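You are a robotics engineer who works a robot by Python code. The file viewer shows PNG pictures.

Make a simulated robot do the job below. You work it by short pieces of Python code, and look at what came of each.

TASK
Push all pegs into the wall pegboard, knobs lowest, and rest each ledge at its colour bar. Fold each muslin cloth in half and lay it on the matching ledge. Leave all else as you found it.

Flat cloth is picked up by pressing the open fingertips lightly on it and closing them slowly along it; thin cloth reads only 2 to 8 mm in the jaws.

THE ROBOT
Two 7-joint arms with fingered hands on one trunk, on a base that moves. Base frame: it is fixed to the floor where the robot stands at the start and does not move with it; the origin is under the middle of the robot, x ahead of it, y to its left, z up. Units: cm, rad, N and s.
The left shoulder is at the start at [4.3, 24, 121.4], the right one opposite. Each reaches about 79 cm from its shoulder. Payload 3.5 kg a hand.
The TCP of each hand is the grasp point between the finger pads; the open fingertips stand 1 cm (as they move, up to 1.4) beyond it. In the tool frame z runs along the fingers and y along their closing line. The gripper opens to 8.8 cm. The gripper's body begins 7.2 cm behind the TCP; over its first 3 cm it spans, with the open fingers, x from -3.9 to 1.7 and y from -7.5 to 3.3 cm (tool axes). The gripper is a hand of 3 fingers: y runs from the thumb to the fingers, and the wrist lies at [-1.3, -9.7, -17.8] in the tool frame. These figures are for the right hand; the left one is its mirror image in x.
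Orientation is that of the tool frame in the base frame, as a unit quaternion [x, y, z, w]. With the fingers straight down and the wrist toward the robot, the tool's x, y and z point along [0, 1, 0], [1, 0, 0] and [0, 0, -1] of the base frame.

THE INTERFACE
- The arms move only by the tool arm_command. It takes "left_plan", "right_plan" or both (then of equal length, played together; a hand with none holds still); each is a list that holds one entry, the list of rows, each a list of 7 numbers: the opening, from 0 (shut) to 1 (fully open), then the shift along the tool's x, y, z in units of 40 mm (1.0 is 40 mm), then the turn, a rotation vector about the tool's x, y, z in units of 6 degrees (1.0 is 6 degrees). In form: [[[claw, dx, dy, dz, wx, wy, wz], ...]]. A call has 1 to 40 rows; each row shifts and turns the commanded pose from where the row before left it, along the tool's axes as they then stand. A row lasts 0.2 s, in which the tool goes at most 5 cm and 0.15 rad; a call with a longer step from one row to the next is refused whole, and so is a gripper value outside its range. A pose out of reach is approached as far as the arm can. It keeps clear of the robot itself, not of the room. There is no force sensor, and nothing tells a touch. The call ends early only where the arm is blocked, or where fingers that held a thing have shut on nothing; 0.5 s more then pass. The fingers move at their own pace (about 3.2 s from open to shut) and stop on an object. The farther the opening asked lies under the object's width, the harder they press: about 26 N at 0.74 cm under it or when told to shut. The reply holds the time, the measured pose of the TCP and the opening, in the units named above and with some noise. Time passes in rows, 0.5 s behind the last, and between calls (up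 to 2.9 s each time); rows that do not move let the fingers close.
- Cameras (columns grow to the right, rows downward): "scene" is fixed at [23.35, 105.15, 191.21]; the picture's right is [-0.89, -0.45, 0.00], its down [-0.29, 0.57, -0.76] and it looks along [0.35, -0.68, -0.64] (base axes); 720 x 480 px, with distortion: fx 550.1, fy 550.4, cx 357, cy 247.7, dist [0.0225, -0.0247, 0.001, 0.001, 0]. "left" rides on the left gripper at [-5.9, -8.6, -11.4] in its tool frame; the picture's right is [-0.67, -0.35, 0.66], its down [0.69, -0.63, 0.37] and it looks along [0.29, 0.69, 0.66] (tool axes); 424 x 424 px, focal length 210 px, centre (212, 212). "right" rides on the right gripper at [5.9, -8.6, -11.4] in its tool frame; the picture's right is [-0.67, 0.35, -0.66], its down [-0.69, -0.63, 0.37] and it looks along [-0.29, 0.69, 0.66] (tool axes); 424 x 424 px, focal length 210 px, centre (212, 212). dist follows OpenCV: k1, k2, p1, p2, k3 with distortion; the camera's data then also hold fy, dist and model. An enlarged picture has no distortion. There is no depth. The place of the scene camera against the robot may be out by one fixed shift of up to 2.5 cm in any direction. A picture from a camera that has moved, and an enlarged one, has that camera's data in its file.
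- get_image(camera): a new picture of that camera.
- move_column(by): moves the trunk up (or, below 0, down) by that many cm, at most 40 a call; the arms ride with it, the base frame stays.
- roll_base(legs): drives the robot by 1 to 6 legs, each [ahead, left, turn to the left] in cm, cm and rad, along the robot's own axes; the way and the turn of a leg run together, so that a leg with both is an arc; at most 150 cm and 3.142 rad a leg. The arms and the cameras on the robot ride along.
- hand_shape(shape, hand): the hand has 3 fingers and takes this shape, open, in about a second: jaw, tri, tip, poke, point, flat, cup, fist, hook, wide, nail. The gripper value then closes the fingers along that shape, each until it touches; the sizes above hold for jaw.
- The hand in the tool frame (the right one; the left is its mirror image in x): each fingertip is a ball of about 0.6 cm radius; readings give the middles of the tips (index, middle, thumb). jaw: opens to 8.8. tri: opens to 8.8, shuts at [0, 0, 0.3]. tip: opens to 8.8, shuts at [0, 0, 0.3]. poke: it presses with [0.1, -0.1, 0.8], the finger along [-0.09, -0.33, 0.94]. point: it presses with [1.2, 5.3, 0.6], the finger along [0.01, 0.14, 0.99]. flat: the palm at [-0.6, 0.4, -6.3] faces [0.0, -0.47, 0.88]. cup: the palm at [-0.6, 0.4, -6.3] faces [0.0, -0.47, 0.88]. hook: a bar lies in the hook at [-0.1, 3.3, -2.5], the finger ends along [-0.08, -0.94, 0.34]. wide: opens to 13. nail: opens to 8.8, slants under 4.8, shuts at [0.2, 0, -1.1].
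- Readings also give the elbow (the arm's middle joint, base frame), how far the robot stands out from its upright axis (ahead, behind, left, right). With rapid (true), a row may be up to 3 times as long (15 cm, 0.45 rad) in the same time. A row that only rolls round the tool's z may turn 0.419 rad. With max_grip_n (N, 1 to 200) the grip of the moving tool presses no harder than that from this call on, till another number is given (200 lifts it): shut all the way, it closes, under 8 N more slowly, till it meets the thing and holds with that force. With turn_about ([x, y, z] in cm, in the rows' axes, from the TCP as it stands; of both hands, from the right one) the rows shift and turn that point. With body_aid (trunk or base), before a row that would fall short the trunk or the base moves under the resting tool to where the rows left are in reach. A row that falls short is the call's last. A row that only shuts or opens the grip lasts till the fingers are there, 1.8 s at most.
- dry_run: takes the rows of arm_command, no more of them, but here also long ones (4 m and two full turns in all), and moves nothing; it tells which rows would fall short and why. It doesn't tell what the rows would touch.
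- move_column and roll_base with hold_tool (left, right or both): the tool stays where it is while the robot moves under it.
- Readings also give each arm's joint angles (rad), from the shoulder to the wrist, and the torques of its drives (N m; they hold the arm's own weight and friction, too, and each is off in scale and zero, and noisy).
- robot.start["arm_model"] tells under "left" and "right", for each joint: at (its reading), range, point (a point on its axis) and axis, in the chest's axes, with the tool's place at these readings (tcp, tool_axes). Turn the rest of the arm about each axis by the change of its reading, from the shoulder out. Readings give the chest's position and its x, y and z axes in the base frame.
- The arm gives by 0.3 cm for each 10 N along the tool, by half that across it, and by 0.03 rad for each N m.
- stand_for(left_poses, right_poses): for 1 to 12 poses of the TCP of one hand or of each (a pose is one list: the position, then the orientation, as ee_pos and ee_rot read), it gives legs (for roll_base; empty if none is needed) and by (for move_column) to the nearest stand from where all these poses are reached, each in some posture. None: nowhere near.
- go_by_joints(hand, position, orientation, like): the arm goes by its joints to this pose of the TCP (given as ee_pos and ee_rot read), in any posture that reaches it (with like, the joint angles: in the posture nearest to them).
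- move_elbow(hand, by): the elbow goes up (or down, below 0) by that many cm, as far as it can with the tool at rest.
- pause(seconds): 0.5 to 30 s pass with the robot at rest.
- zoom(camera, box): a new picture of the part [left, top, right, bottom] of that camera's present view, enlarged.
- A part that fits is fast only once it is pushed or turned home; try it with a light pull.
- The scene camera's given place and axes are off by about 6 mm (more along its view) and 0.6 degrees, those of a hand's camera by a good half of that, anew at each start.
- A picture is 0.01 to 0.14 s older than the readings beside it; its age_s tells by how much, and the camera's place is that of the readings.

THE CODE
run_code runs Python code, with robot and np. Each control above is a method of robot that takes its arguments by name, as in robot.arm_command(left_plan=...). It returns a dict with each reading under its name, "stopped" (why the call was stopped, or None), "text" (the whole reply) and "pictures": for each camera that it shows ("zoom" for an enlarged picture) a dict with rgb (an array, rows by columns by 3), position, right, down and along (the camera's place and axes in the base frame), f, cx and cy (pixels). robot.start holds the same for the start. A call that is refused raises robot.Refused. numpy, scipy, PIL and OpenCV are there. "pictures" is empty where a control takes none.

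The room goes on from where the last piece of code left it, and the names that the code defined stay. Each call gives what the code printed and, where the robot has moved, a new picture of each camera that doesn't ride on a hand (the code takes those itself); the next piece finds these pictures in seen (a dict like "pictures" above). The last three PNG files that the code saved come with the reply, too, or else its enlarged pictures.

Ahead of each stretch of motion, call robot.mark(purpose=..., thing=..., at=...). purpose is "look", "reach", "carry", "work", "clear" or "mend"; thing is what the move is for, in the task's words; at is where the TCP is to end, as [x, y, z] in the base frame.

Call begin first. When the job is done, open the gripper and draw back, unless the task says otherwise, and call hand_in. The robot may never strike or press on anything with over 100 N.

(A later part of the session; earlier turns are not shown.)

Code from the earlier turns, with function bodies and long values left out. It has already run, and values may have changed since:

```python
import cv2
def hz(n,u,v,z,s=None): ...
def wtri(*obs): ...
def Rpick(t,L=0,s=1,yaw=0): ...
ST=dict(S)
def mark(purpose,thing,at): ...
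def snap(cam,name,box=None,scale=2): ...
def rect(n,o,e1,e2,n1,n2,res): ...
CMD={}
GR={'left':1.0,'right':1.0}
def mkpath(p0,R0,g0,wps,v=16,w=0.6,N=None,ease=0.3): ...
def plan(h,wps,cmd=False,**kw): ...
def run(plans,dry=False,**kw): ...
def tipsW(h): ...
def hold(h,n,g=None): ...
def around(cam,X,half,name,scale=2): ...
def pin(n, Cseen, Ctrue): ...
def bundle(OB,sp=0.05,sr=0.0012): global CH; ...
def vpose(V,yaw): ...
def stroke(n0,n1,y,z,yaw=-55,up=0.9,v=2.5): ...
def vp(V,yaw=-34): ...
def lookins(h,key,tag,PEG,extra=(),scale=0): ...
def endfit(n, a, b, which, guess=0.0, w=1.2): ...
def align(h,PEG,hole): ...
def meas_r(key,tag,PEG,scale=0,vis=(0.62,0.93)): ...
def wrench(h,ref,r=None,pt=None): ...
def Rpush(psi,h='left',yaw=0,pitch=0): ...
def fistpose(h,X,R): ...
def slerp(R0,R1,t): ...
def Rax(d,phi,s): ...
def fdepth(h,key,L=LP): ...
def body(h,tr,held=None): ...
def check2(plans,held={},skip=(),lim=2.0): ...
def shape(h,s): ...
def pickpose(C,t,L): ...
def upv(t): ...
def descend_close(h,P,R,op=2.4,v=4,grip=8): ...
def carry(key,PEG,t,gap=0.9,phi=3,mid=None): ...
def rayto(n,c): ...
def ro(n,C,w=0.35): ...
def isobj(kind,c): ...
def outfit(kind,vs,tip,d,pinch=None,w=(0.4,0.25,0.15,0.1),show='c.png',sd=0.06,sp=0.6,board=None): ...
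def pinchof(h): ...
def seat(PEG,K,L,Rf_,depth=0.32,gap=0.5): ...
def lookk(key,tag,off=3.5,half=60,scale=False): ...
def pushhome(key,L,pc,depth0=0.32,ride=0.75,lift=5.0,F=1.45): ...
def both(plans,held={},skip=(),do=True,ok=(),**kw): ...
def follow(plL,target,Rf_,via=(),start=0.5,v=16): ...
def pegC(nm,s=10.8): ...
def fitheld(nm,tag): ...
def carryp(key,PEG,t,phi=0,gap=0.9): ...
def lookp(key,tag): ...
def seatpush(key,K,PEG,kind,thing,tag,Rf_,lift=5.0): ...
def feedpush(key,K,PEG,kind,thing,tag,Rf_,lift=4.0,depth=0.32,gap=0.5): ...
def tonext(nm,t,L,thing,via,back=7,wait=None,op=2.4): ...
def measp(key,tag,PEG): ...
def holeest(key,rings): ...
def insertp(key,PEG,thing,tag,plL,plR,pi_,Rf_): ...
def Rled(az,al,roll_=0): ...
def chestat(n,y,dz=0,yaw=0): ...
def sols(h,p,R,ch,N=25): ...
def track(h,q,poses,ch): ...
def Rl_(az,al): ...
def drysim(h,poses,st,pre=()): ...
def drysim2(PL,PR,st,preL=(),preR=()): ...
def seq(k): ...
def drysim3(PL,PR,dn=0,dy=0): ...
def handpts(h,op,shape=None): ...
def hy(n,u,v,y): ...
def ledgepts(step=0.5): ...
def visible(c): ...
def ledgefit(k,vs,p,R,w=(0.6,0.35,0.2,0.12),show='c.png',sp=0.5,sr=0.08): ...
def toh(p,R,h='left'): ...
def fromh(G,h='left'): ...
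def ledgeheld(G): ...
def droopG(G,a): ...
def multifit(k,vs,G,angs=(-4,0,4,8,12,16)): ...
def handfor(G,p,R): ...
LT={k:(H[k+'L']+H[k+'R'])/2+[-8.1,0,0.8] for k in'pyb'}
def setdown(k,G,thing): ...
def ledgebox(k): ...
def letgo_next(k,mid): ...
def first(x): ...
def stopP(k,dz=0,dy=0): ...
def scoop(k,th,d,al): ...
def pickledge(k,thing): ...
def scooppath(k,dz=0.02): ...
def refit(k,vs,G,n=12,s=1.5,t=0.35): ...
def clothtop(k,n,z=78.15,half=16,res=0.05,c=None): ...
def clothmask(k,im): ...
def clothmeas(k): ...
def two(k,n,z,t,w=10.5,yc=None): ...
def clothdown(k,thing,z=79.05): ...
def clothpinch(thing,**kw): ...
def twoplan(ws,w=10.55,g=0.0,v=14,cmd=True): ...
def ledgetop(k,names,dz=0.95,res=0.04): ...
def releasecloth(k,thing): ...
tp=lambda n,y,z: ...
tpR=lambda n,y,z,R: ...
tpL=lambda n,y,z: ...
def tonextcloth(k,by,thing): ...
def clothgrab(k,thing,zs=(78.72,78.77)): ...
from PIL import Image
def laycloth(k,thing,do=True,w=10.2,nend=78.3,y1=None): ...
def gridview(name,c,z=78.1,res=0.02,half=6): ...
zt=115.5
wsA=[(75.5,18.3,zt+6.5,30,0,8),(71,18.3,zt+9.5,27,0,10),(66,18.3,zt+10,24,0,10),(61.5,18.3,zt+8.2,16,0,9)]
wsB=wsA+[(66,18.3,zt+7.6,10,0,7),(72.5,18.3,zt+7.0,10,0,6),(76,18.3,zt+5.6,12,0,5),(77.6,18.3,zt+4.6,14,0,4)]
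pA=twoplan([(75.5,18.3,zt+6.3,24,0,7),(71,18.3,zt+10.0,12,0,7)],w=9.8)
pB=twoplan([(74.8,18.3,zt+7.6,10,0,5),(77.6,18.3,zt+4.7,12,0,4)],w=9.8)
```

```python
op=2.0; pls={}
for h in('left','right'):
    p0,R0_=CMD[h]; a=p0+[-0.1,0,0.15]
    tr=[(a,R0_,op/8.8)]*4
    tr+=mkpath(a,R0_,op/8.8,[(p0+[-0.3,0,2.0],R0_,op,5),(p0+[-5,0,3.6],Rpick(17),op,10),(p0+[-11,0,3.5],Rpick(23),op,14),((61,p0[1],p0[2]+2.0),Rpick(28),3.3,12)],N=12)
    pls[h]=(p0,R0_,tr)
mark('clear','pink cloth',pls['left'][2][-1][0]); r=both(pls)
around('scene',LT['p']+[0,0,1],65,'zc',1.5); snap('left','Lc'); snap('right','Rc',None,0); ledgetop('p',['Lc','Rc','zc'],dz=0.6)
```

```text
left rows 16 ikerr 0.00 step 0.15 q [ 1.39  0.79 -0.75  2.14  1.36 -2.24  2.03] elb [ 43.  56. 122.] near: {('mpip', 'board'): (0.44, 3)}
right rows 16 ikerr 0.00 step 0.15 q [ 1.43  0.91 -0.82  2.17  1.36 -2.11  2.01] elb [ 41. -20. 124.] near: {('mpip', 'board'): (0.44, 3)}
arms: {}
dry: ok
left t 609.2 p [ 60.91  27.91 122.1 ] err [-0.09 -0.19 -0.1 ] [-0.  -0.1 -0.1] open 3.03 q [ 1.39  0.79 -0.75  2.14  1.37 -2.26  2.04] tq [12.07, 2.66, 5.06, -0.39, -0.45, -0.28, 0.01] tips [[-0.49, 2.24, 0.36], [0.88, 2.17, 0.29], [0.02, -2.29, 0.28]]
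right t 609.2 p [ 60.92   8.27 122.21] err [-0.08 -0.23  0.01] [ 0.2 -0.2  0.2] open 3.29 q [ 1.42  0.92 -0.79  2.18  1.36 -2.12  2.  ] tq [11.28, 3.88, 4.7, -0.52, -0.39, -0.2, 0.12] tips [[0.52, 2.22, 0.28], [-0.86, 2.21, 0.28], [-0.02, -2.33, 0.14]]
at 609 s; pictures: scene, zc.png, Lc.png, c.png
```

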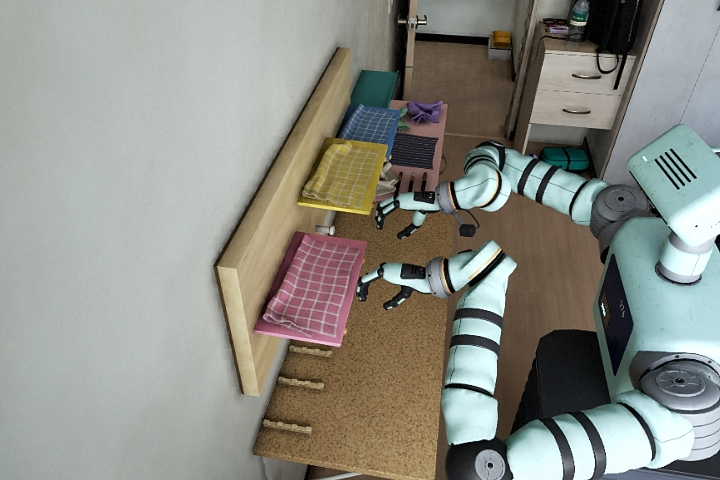

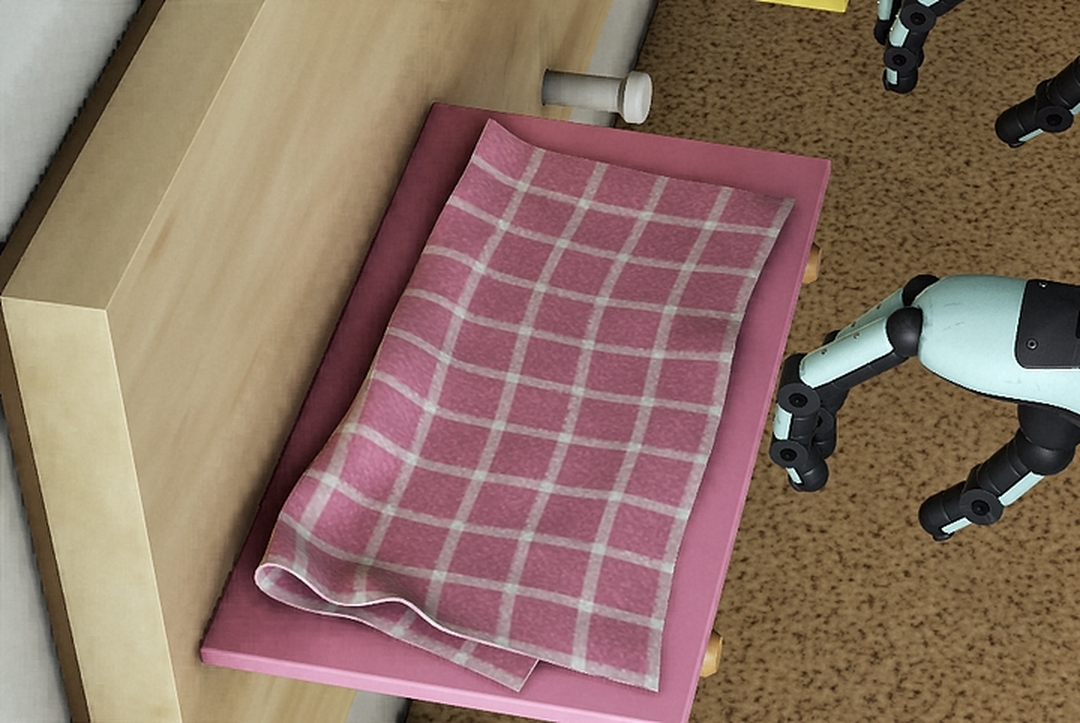

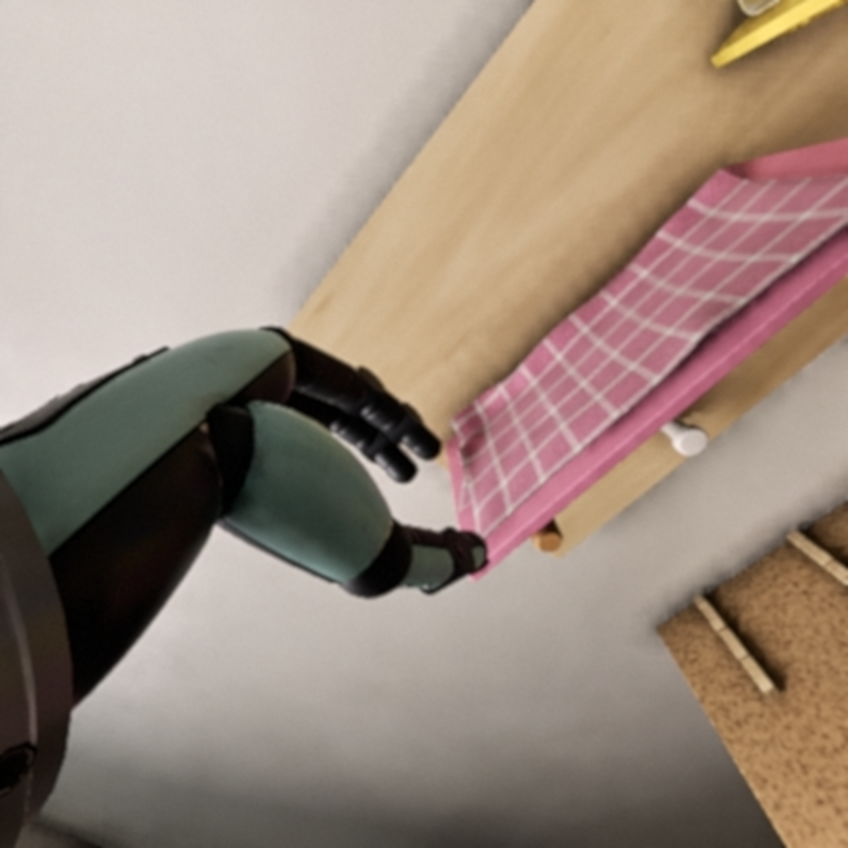

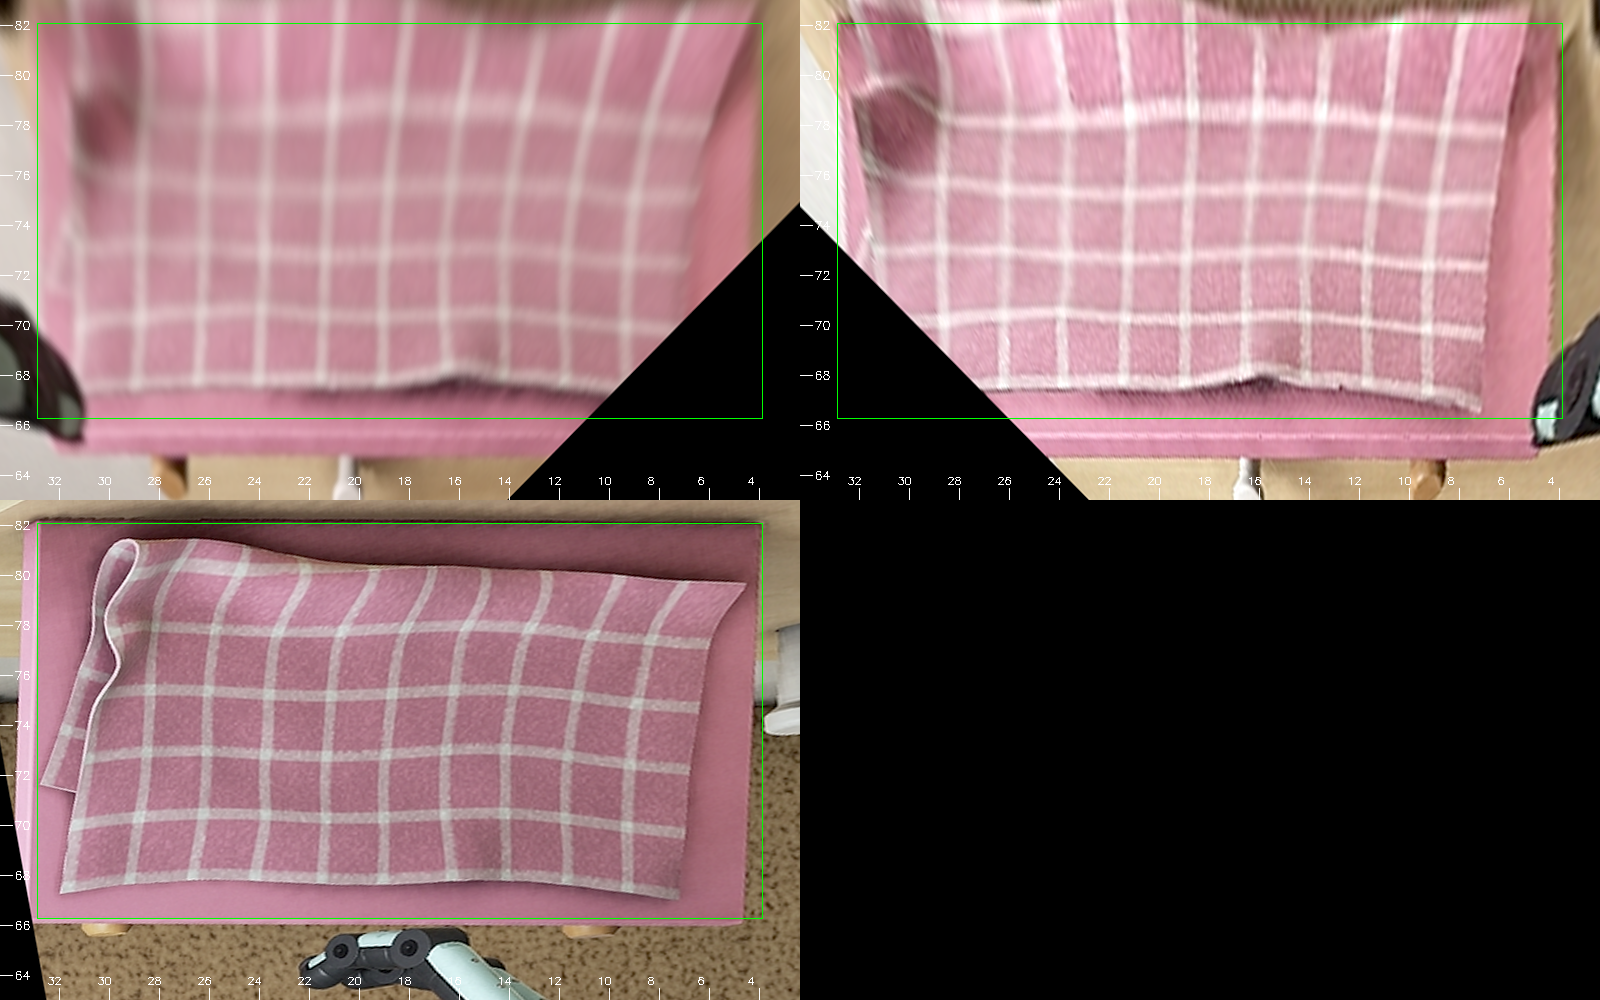

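```python
def thv(op): return np.array([0,-(op/2+0.62),0.27])
def cornerpush(k,T0,push,thing,op=1.1,tilt=16):
    h='left'; Rt=Rpick(tilt); P=np.array(T0)-Rt@thv(op)+[0.1,0.22,0.03]
    pl={h:plan(h,[(P+[-1.5,0,2.8],Rt,op,10),(P+[0,0,0.6],Rt,op,5)],cmd=True)}
    mark('mend',thing,P+[push,0,0]); r=both(pl,max_grip_n=10); g=GR[h]
    if not r: return
    ref=dict(ST); t=tipsW(h)[2]; print(tipsW(h)); c0=CMD[h][0].copy()+[T0[0]-t[0],0,0]; dz=T0[2]-0.1-t[2]
    run({h:(*CMD[h],[(c0+[0,0,dz*0.6],Rt,g),(c0+[0,0,dz],Rt,g)])}); F=wrench(h,ref)[0]; print('F',F,tipsW(h)[2])
    for i in range(2):
        if F[2]<-1.2: break
        run({h:(*CMD[h],[(CMD[h][0]+[0,0,-0.12],Rt,g)])}); F=wrench(h,ref)[0]; print('F',F,tipsW(h)[2])
    if not -6<F[2]<-1.0: return ref
    c0=CMD[h][0].copy(); N=int(push/0.16)
    run({h:(*CMD[h],[(c0+np.array([push,0,0.045*push])*s,Rt,g) for s in np.linspace(0,1,N+1)[1:]])}); print('F',wrench(h,ref)[0],tipsW(h))
    return ref
refL=cornerpush('p',(68.15,29.6,115.83),2.6,'pink cloth')
around('scene',(74,27,116),42,'zs',1.3); snap('left','Lc')
```

```text
left rows 8 ikerr 0.00 step 0.11 q [ 1.33  0.72 -0.74  1.74  1.26 -1.91  1.62] elb [ 43.  54. 119.] near: {('thumb', 'Lp'): (0.28, 7), ('idx', 'Lp'): (0.88, 7), ('mid', 'Lp'): (0.88, 7)}
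arms: {}
dry: ok
left t 611.1 p [ 69.26  29.62 117.02] err [-0.04 -0.2  -0.02] [-0.  -0.2 -0.1] open 1.07 q [ 1.33  0.72 -0.73  1.75  1.26 -1.93  1.63] tq [13.25, 3.7, 5.6, 1.05, -0.44, -0.02, 0.0] tips [[-0.53, 1.13, 0.27], [0.89, 1.02, 0.35], [-0.06, -1.26, 0.32]]
[[ 70.417  29.09  117.076]
 [ 70.336  30.51  116.968]
 [ 68.136  29.565 116.361]]
left t 611.9 p [ 69.19  29.59 116.39] err [-0.13 -0.23 -0.02] [-0.1 -0.1 -0.1] open 1.07 q [ 1.32  0.72 -0.73  1.76  1.25 -1.92  1.63] tq [13.09, 3.87, 5.44, 0.41, -0.19, 0.07, -0.05] tips [[-0.53, 1.13, 0.27], [0.89, 1.02, 0.35], [0.02, -1.19, 0.14]]
F [-0.3 -0.3 -1.1] [ 68.081  29.614 115.926]
left t 612.4 p [ 69.18  29.58 116.34] err [-0.13 -0.24  0.05] [-0.1 -0.1 -0.1] open 1.15 q [ 1.32  0.72 -0.73  1.76  1.25 -1.92  1.63] tq [12.27, 2.98, 4.62, 0.48, -0.23, 0.11, -0.03] tips [[-0.53, 1.13, 0.27], [0.89, 1.02, 0.35], [-0.02, -1.05, 0.19]]
F [ 1.6 -0.8 -2.7] [ 68.226  29.564 115.866]
left t 615.9 p [ 71.82  29.58 116.45] err [-0.1  -0.24  0.04] [-0.1 -0.1 -0.1] open 1.07 q [ 1.34  0.68 -0.73  1.63  1.19 -1.83  1.53] tq [12.04, 3.24, 4.28, 0.47, -0.2, 0.05, -0.06] tips [[-0.53, 1.13, 0.27], [0.89, 1.02, 0.35], [0.09, -1.16, 0.3]]
F [ 1.5 -0.6 -3.2] [[ 72.977  29.052 116.505]
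 [ 72.896  30.472 116.395]
 [ 70.786  29.676 115.84 ]]
at 616 s; pictures: scene, zs.png, Lc.png
```

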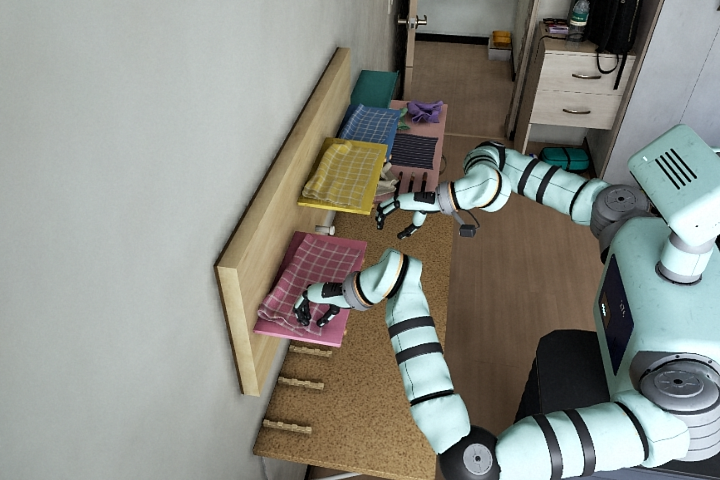

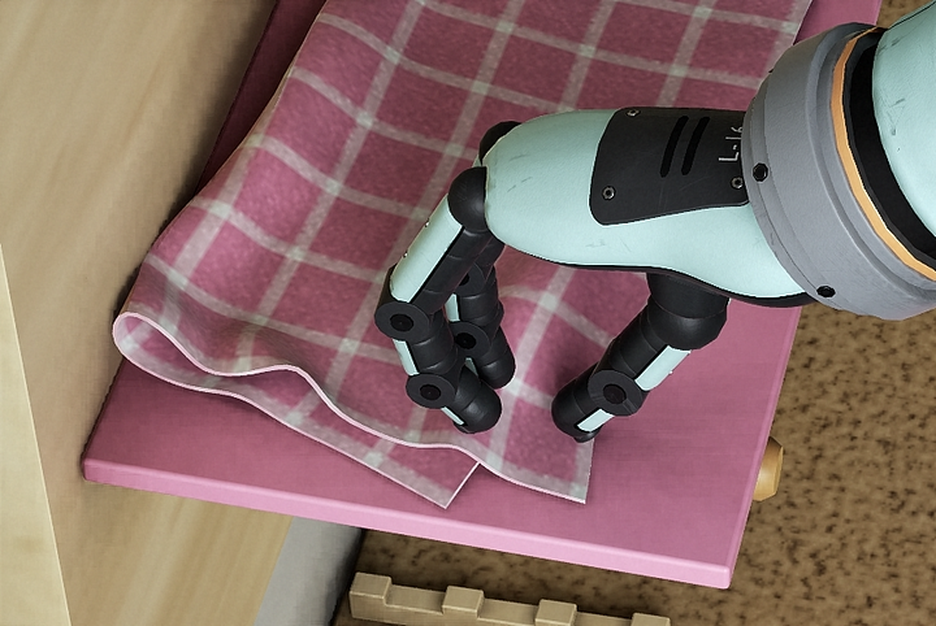

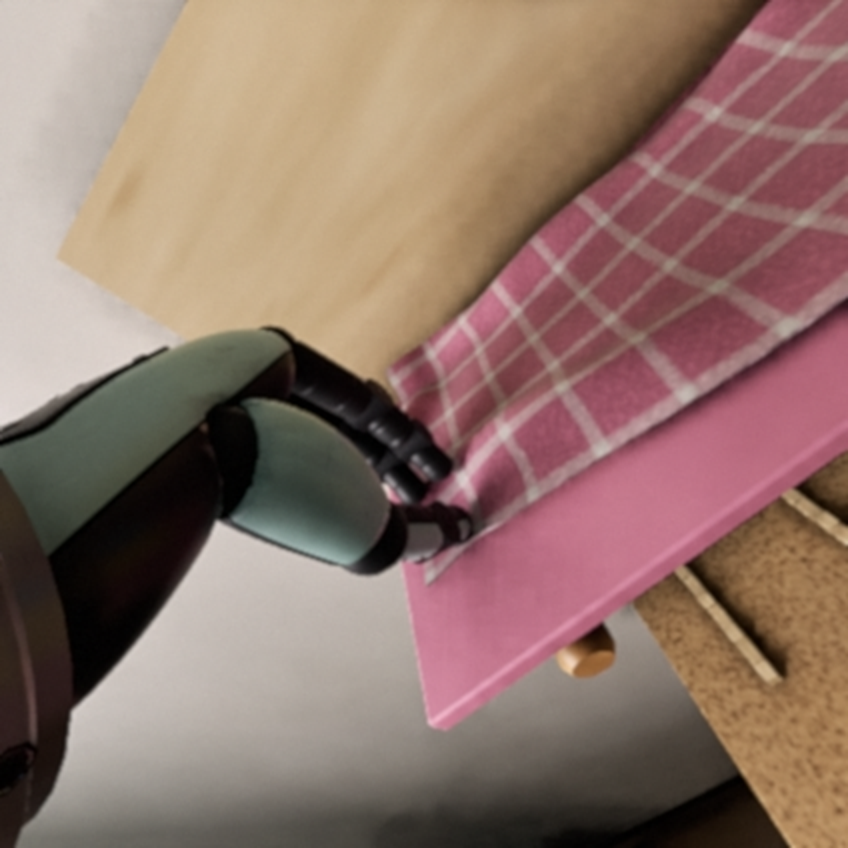

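```python
h='left'; c0,Rt=CMD[h][0].copy(),CMD[h][1]; g=GR[h]
run({h:(*CMD[h],[(c0+np.array([1.4,0,0.065])*s,Rt,g) for s in np.linspace(0,1,10)[1:]])}); print('F',wrench(h,refL)[0],tipsW(h))
around('scene',(74,27,116),42,'zs',1.3); snap('left','Lc')
```

```text
left t 618.0 p [ 73.24  29.57 116.52] err [-0.08 -0.25  0.05] [-0.1 -0.1 -0.1] open 1.07 q [ 1.36  0.66 -0.74  1.56  1.17 -1.78  1.48] tq [12.82, 3.25, 4.39, 0.82, -0.23, -0.02, -0.04] tips [[-0.53, 1.13, 0.27], [0.89, 1.02, 0.35], [0.09, -1.16, 0.3]]
F [ 0.3 -0.3 -2. ] [[ 74.394  29.038 116.575]
 [ 74.314  30.458 116.465]
 [ 72.204  29.662 115.91 ]]
at 618 s; pictures: scene, zs.png, Lc.png
```

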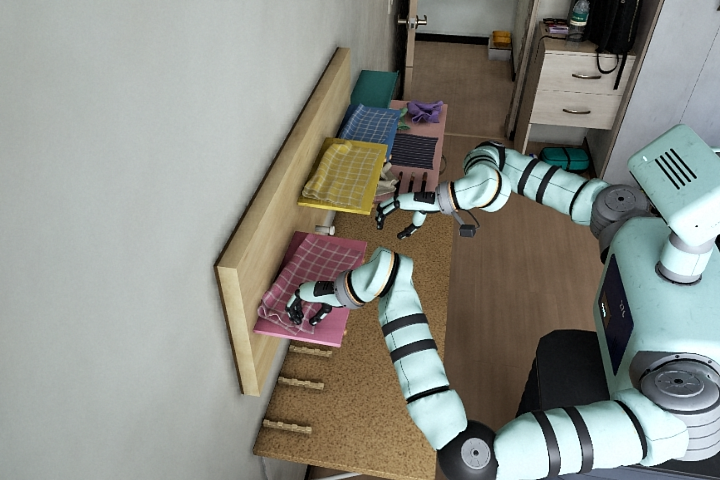

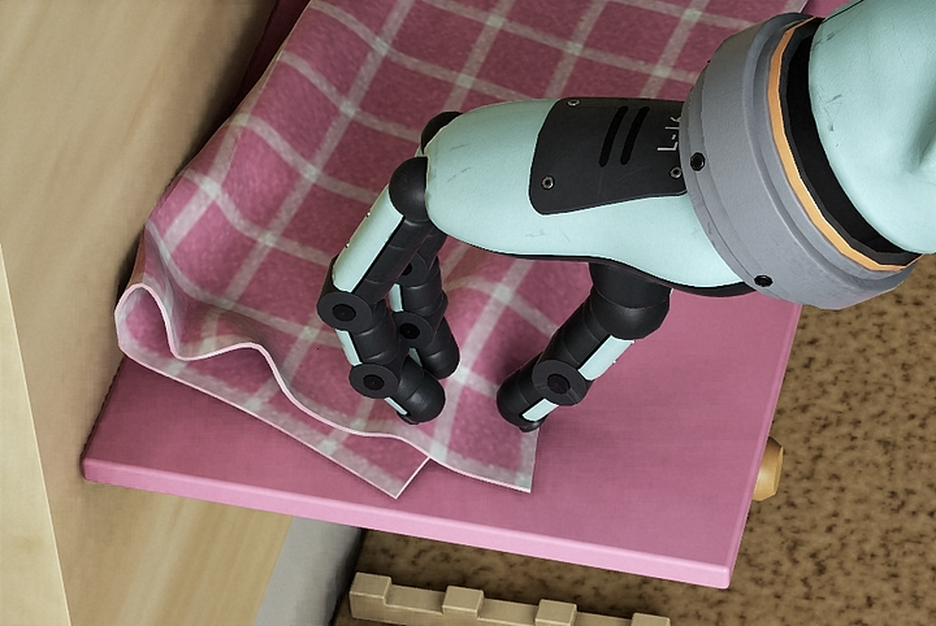

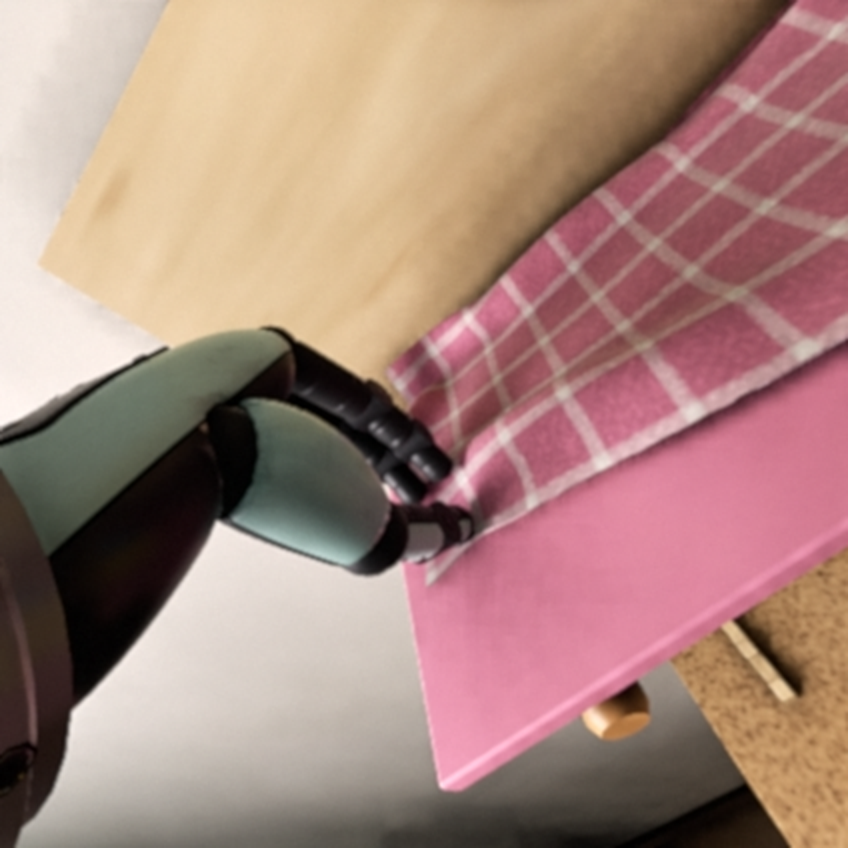

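```python
h='left'; c0,Rt=CMD[h][0].copy(),CMD[h][1]; g=GR[h]; mark('mend','pink cloth',c0+[0,0,3])
run({h:(*CMD[h],[(c0+[0,0,0.5],Rt,g),(c0+[0,0.2,1.4],Rt,1.5/8.8),(c0+[0,0.5,2.4],Rt,2.0/8.8),(c0+[0,0.7,3.0],Rt,2.0/8.8)])})
around('scene',LT['p']+[0,0,1],65,'zc',1.5); snap('left','Lc'); snap('right','Rc',None,0); ledgetop('p',['Lc','Rc','zc'],dz=0.6)
```

```text
left t 619.4 p [ 73.29  30.29 119.39] err [-0.03 -0.23 -0.08] [-0.1 -0.1 -0.1] open 1.85 q [ 1.4   0.68 -0.7   1.54  1.23 -1.83  1.46] tq [14.84, 3.65, 5.25, 1.41, -0.36, 0.0, 0.01] tips [[-0.48, 1.59, 0.35], [0.94, 1.62, 0.34], [-0.02, -1.71, 0.22]]
at 619 s; pictures: scene, zc.png, Lc.png, c.png
```

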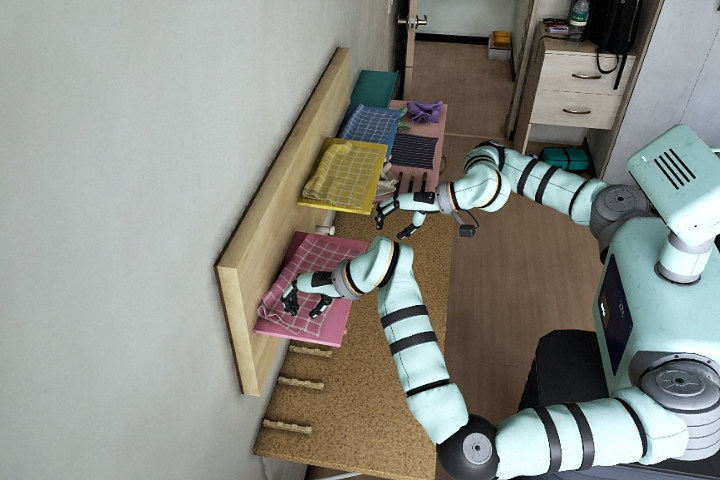

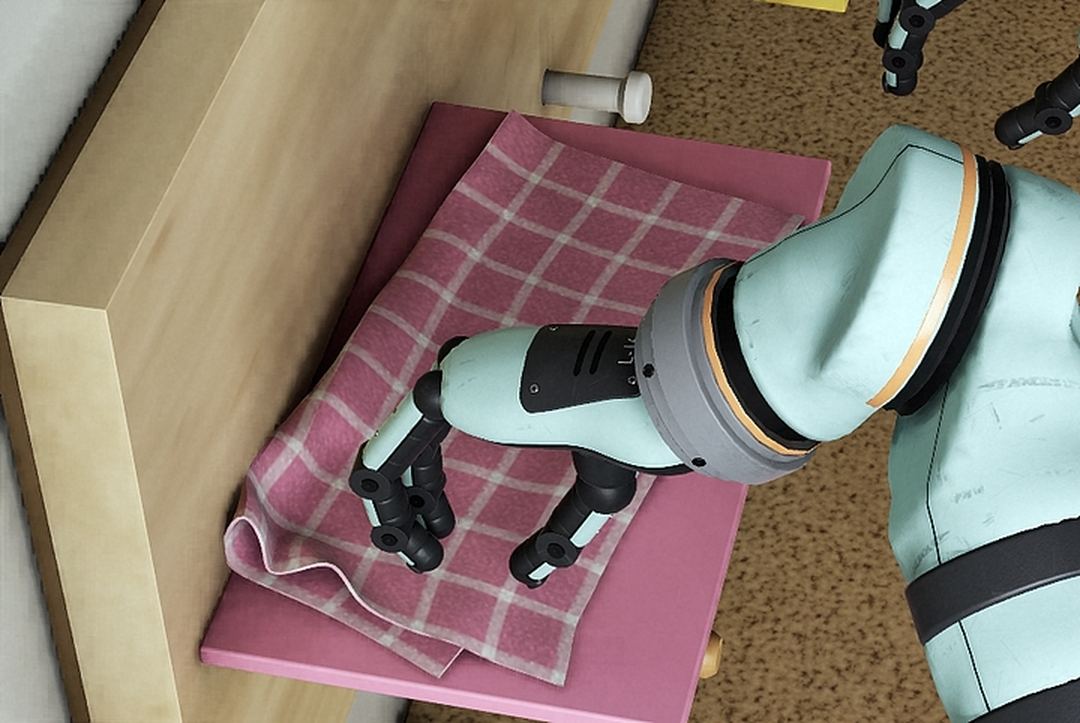

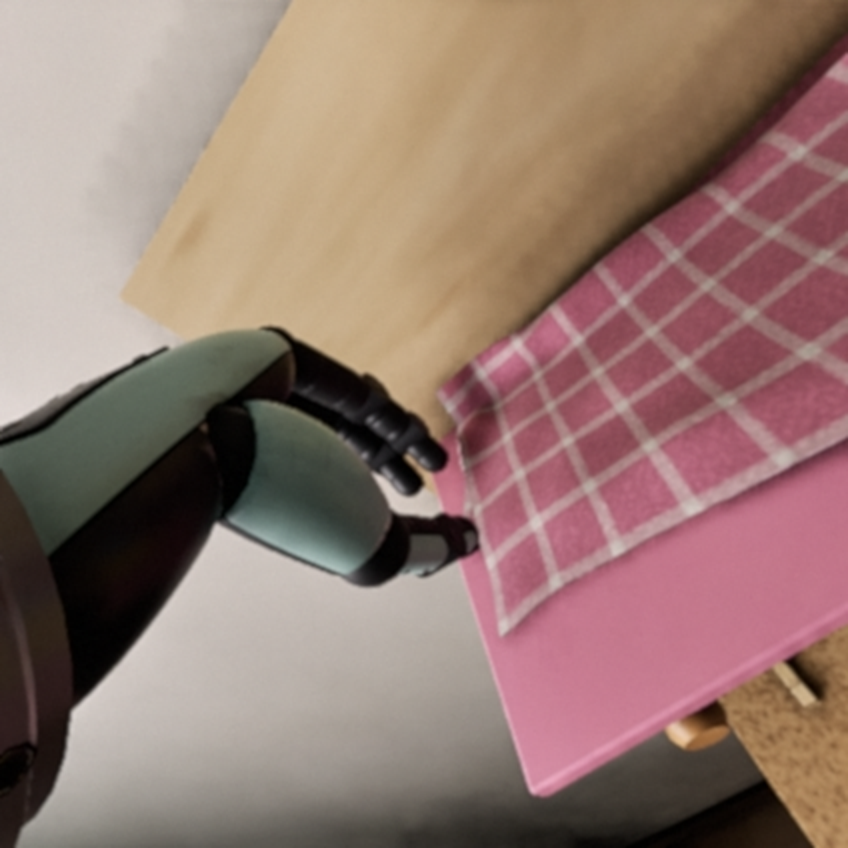

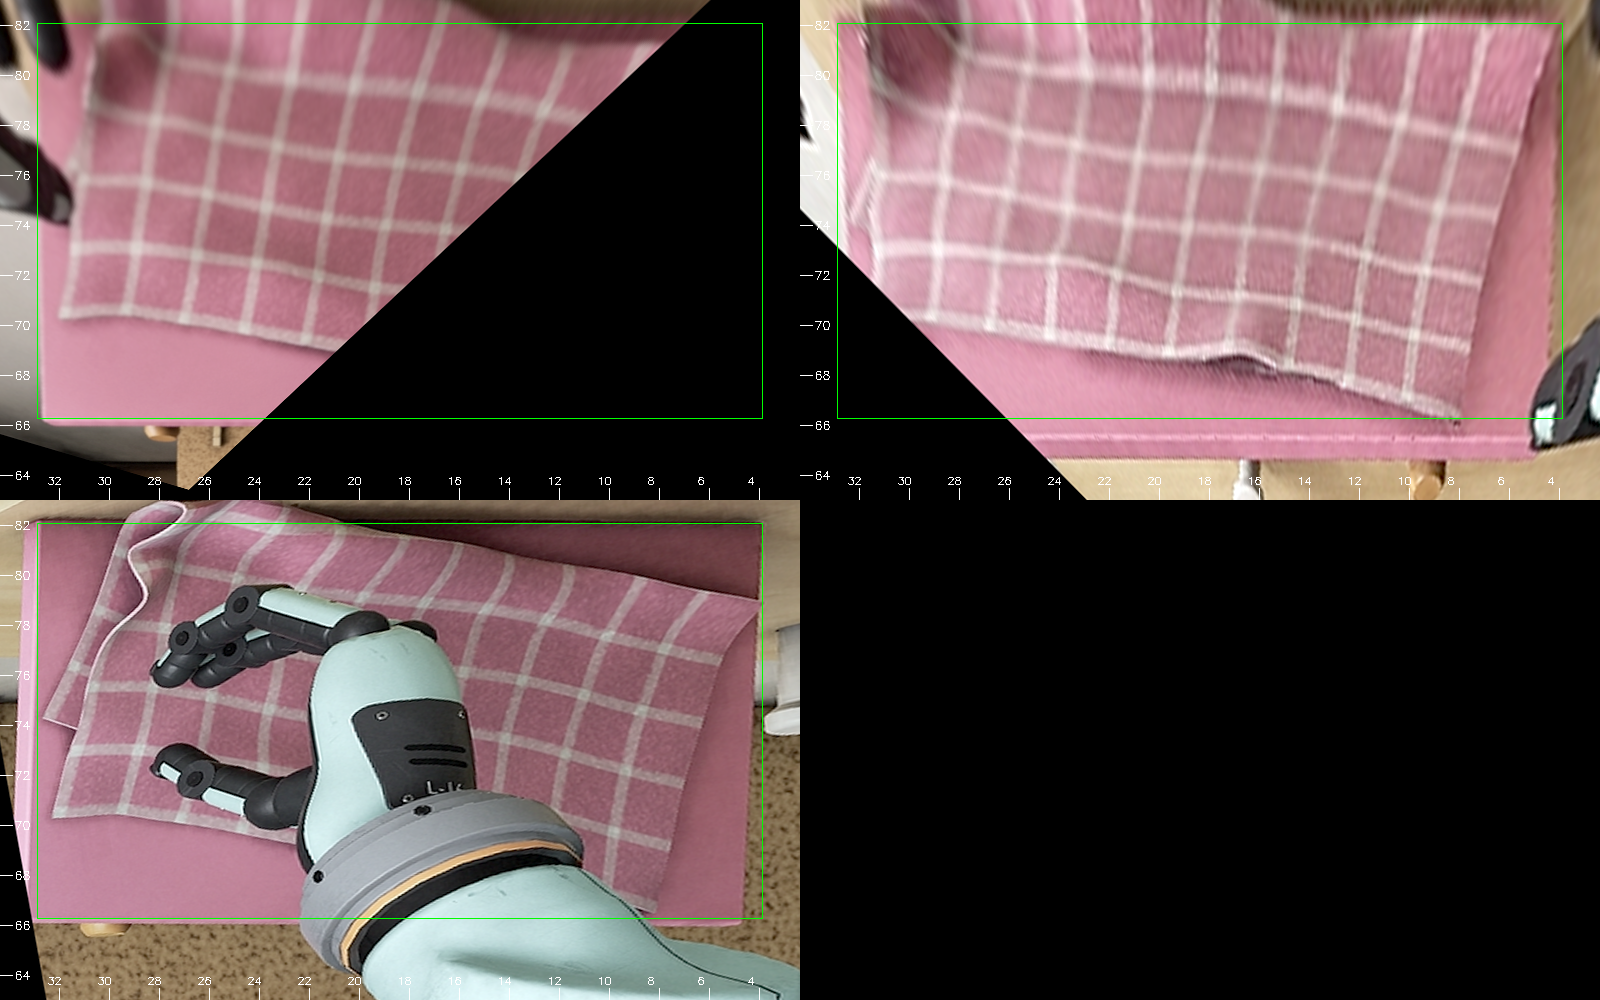

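```python
def thumbdrag(T0,dn,thing,op=1.5,tilt=20,hands=('left','right')):
    Rt=Rpick(tilt); pl={}; P={}
    for N in(0,1):
        for h in hands:
            P[h]=np.array(T0[h])-Rt@thv(op)+[0.1,0.22,0.03]
            pl[h]=plan(h,[(P[h]+[-1.0,0,2.8],Rt,op,12),(P[h]+[0,0,0.6],Rt,op,5)],cmd=True,N=None if N==0 else Nn)
        Nn=max(len(p[2]) for p in pl.values())
    mark('mend',thing,P[hands[0]]+[dn[hands[0]],0,0]); r=both(pl,max_grip_n=10)
    if not r: return
    g=op/8.8; ref=dict(ST); tr={}
    for h in hands:
        t=tipsW(h)[2]; c0=CMD[h][0].copy(); dz=T0[h][2]-0.1-t[2]; tr[h]=(*CMD[h],[(c0+[0,0,dz*0.6],Rt,g),(c0+[0,0,dz],Rt,g)])
    run(tr); F={h:wrench(h,ref)[0][2] for h in hands}; print('F',F,[tipsW(h)[2] for h in hands])
    for i in range(3):
        lo=[h for h in hands if F[h]>-1.3]
        if not lo: break
        run({h:(*CMD[h],[(CMD[h][0]+[0,0,-0.12],Rt,g)]) for h in lo}); F={h:wrench(h,ref)[0][2] for h in hands}; print('F',F,[tipsW(h)[2] for h in hands])
    if not all(-6<F[h]<-0.9 for h in hands): return ref
    N=int(max(abs(v) for v in dn.values())/0.36)+1; ss=np.linspace(0,1,N+1)[1:]
    run({h:(*CMD[h],[(CMD[h][0]+np.array([dn[h],0,0.045*dn[h]])*s,Rt,g) for s in ss]) for h in hands}); print('F',{h:wrench(h,ref)[0] for h in hands},[tipsW(h)[2] for h in hands])
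    return ref
ref=thumbdrag({'left':(75.3,27.3,116.25),'right':(74.5,9.3,116.2)},{'left':-6.2,'right':-2.5},'pink cloth')
around('scene',LT['p']+[0,0,1],65,'zc',1.5); snap('left','Lc'); snap('right','Rc',None,0); ledgetop('p',['Lc','Rc','zc'],dz=0.6)
```

```text
left rows 10 ikerr 0.00 step 0.05 q [ 1.42  0.58 -0.77  1.39  1.04 -1.64  1.4 ] elb [ 45.  50. 120.] near: {('thumb', 'Lp'): (0.7, 9)}
right rows 10 ikerr 0.00 step 0.14 q [ 1.43  0.66 -0.84  1.46  1.09 -1.62  1.44] elb [ 44. -13. 121.] near: {('thumb', 'Lp'): (0.65, 9)}
arms: {('cam', 'cam'): (1.3, 9)}
dry: ok
left t 621.7 p [ 76.53  27.29 117.51] err [-0.06 -0.23 -0.09] [ 0.2  0.2 -0.1] open 1.37 q [ 1.42  0.58 -0.76  1.41  1.04 -1.67  1.41] tq [15.03, 3.84, 5.33, 1.73, -0.37, 0.01, 0.0] tips [[-0.43, 1.27, 0.37], [0.94, 1.31, 0.33], [-0.02, -1.39, 0.33]]
right t 621.7 p [ 75.7    9.36 117.56] err [-0.1  -0.16  0.01] [ 0.1 -0.1  0.1] open 1.55 q [ 1.43  0.67 -0.83  1.48  1.1  -1.64  1.45] tq [14.82, 4.01, 5.03, 1.23, -0.34, 0.09, 0.14] tips [[0.48, 1.29, 0.37], [-0.96, 1.34, 0.25], [0.04, -1.38, 0.22]]
left t 622.4 p [ 76.6   27.31 116.9 ] err [ 0.01 -0.21 -0.12] [ 0.2  0.2 -0.1] open 1.37 q [ 1.4   0.58 -0.76  1.41  1.03 -1.66  1.41] tq [14.67, 4.21, 5.23, 1.78, -0.37, 0.04, -0.02] tips [[-0.43, 1.27, 0.37], [0.94, 1.31, 0.33], [-0.02, -1.39, 0.33]]
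right t 622.4 p [ 75.66   9.34 116.81] err [-0.13 -0.18  0.04] [ 0.1 -0.1  0.1] open 1.55 q [ 1.41  0.67 -0.83  1.49  1.08 -1.62  1.45] tq [14.51, 4.2, 4.4, 1.06, -0.19, -0.15, 0.1] tips [[0.48, 1.29, 0.37], [-0.96, 1.34, 0.25], [0.0, -1.31, 0.17]]
F {'left': np.float64(-0.3), 'right': np.float64(-0.9)} [array([ 75.406,  27.295, 116.119]), array([ 74.491,   9.343, 116.2  ])]
left t 623.0 p [ 76.46  27.29 116.89] err [-0.13 -0.23 -0.01] [ 0.2  0.2 -0.1] open 1.37 q [ 1.4   0.57 -0.77  1.41  1.03 -1.66  1.41] tq [15.42, 3.31, 5.08, 1.24, -0.3, 0.1, -0.05] tips [[-0.43, 1.27, 0.37], [0.94, 1.31, 0.33], [-0.02, -1.39, 0.33]]
right t 623.0 p [ 75.62   9.34 116.81] err [-0.18 -0.18  0.16] [ 0.1 -0.1  0.1] open 1.37 q [ 1.41  0.67 -0.83  1.49  1.08 -1.62  1.45] tq [13.23, 3.65, 3.69, 0.17, -0.09, -0.08, 0.05] tips [[0.48, 1.29, 0.37], [-0.96, 1.34, 0.25], [0.01, -1.37, 0.33]]
F {'left': np.float64(-0.6), 'right': np.float64(-3.5)} [array([ 75.264,  27.275, 116.109]), array([ 74.445,   9.346, 116.029])]
left t 623.7 p [ 76.52  27.35 116.74] err [-0.08 -0.17 -0.04] [ 0.2  0.2 -0.1] open 1.63 q [ 1.4   0.57 -0.77  1.41  1.03 -1.65  1.41] tq [14.6, 3.29, 4.52, 0.83, -0.31, 0.02, -0.05] tips [[-0.43, 1.27, 0.37], [0.94, 1.31, 0.33], [0.0, -1.31, 0.24]]
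F {'left': np.float64(-2.0), 'right': np.float64(-3.0)} [array([ 75.368,  27.35 , 116.071]), array([ 74.502,   9.339, 116.147])]
left t 627.8 p [ 70.27  27.35 116.58] err [-0.13 -0.17  0.08] [ 0.1  0.1 -0.1] open 1.48 q [ 1.32  0.64 -0.74  1.72  1.12 -1.9   1.62] tq [11.51, 2.5, 3.71, 1.0, 0.45, -0.13, -0.05] tips [[-0.43, 1.27, 0.37], [0.94, 1.31, 0.33], [0.02, -1.48, 0.32]]
right t 627.8 p [ 73.23   9.31 116.74] err [-0.07 -0.21  0.2 ] [ 0.1 -0.1  0.1] open 1.55 q [ 1.38  0.7  -0.82  1.61  1.11 -1.71  1.53] tq [11.67, 3.85, 3.34, 0.4, 0.39, -0.18, 0.02] tips [[0.48, 1.29, 0.37], [-0.96, 1.34, 0.25], [0.0, -1.46, 0.26]]
F {'left': array([-1.2,  0.4, -5.7]), 'right': array([-1.4, -1.1, -5.2])} [array([ 68.985,  27.372, 115.776]), array([ 71.946,   9.312, 115.994])]
at 628 s; pictures: scene, zc.png, Lc.png, c.png
```

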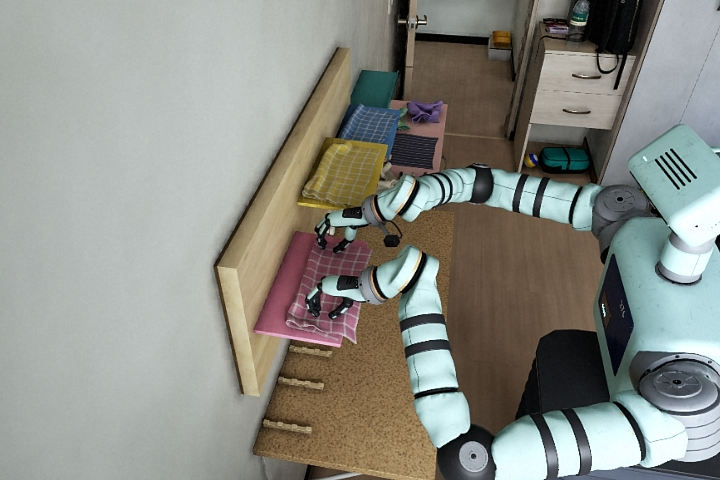

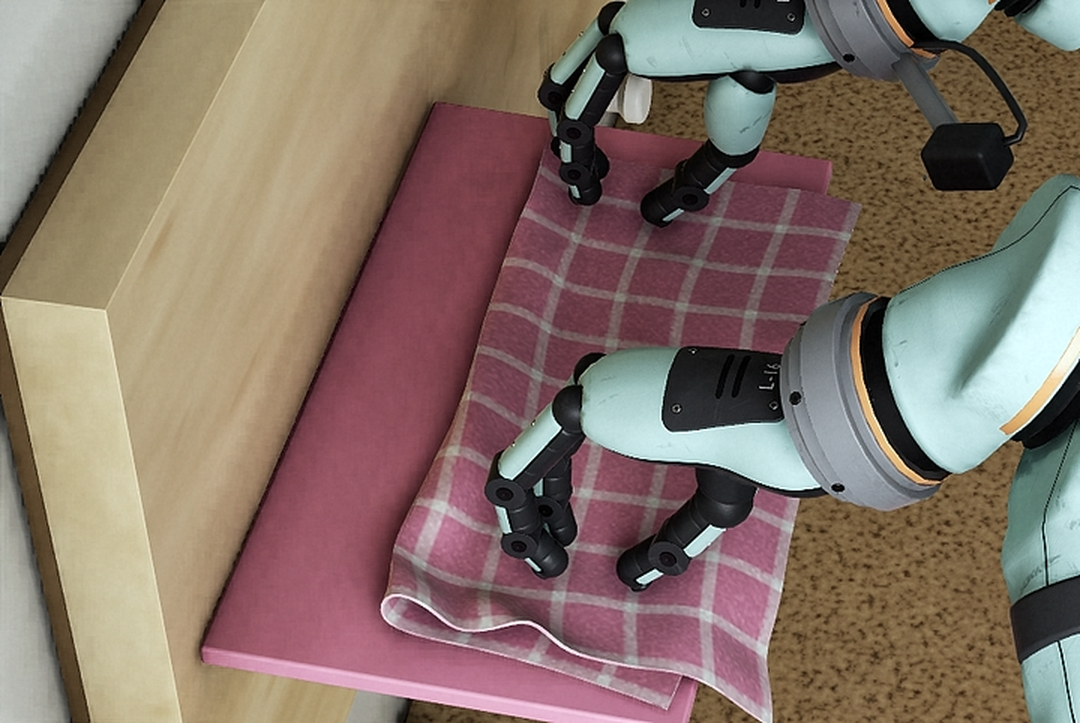

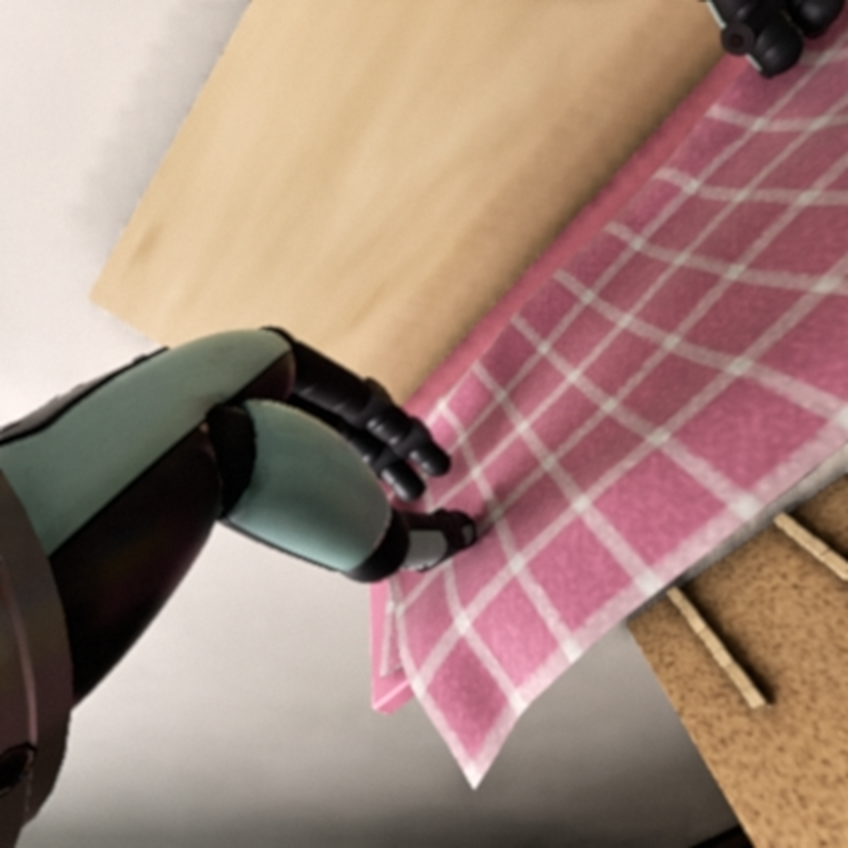

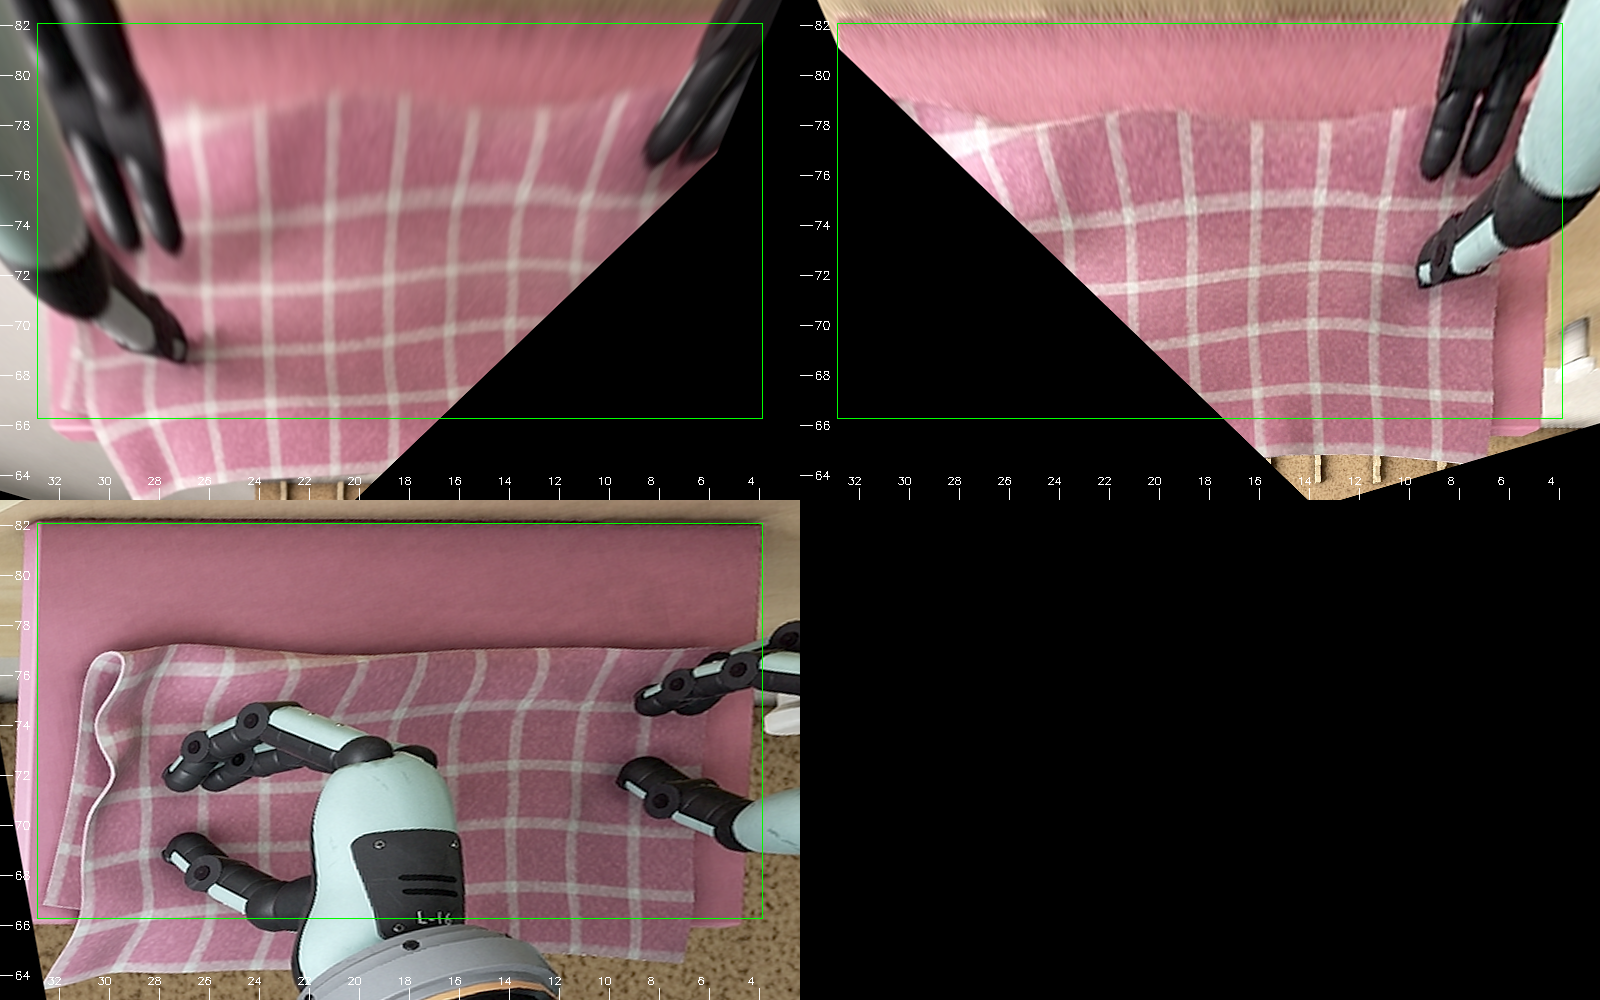

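```python
print(wtri(('zc',667,708,1.5),('Lc',381,673,2)))
for nm,u,v,s in [('zc',667,708,1.5),('Lc',381,673,2),('zc',683,677,1.5),('zc',600,682,1.5),('Lc',373,708,2)]: print(nm,hz(nm,u,v,115.25,s))
around('left',(68,31,115.4),70,'Lz',2); around('scene',(70,31,115.4),30,'zs',1.5)
im=rect('Lz',(74,35,115.3),(0,-1,0),(-1,0,0),500,600,0.02).copy()
for x in range(63,74): v=int((74-x)/0.02); cv2.line(im,(0,v),(12,v),(255,255,255),1); cv2.putText(im,str(x),(14,v+4),0,0.4,(255,255,255))
for y in range(26,35): u=int((35-y)/0.02); cv2.line(im,(u,588),(u,600),(255,255,255),1); cv2.putText(im,str(y),(u-8,584),0,0.4,(255,255,255))
Image.fromarray(im).save('g.png')
```

```text
(array([ 66.985,  32.295, 115.15 ]), [0.08, 0.08])
zc [ 66.889  32.433 115.25 ]
Lc [ 66.992  32.19  115.25 ]
zc [ 66.64   31.079 115.25 ]
zc [ 69.224  31.757 115.25 ]
Lc [ 66.11   32.609 115.25 ]
at 628 s; pictures: Lz.png, zs.png, g.png
```

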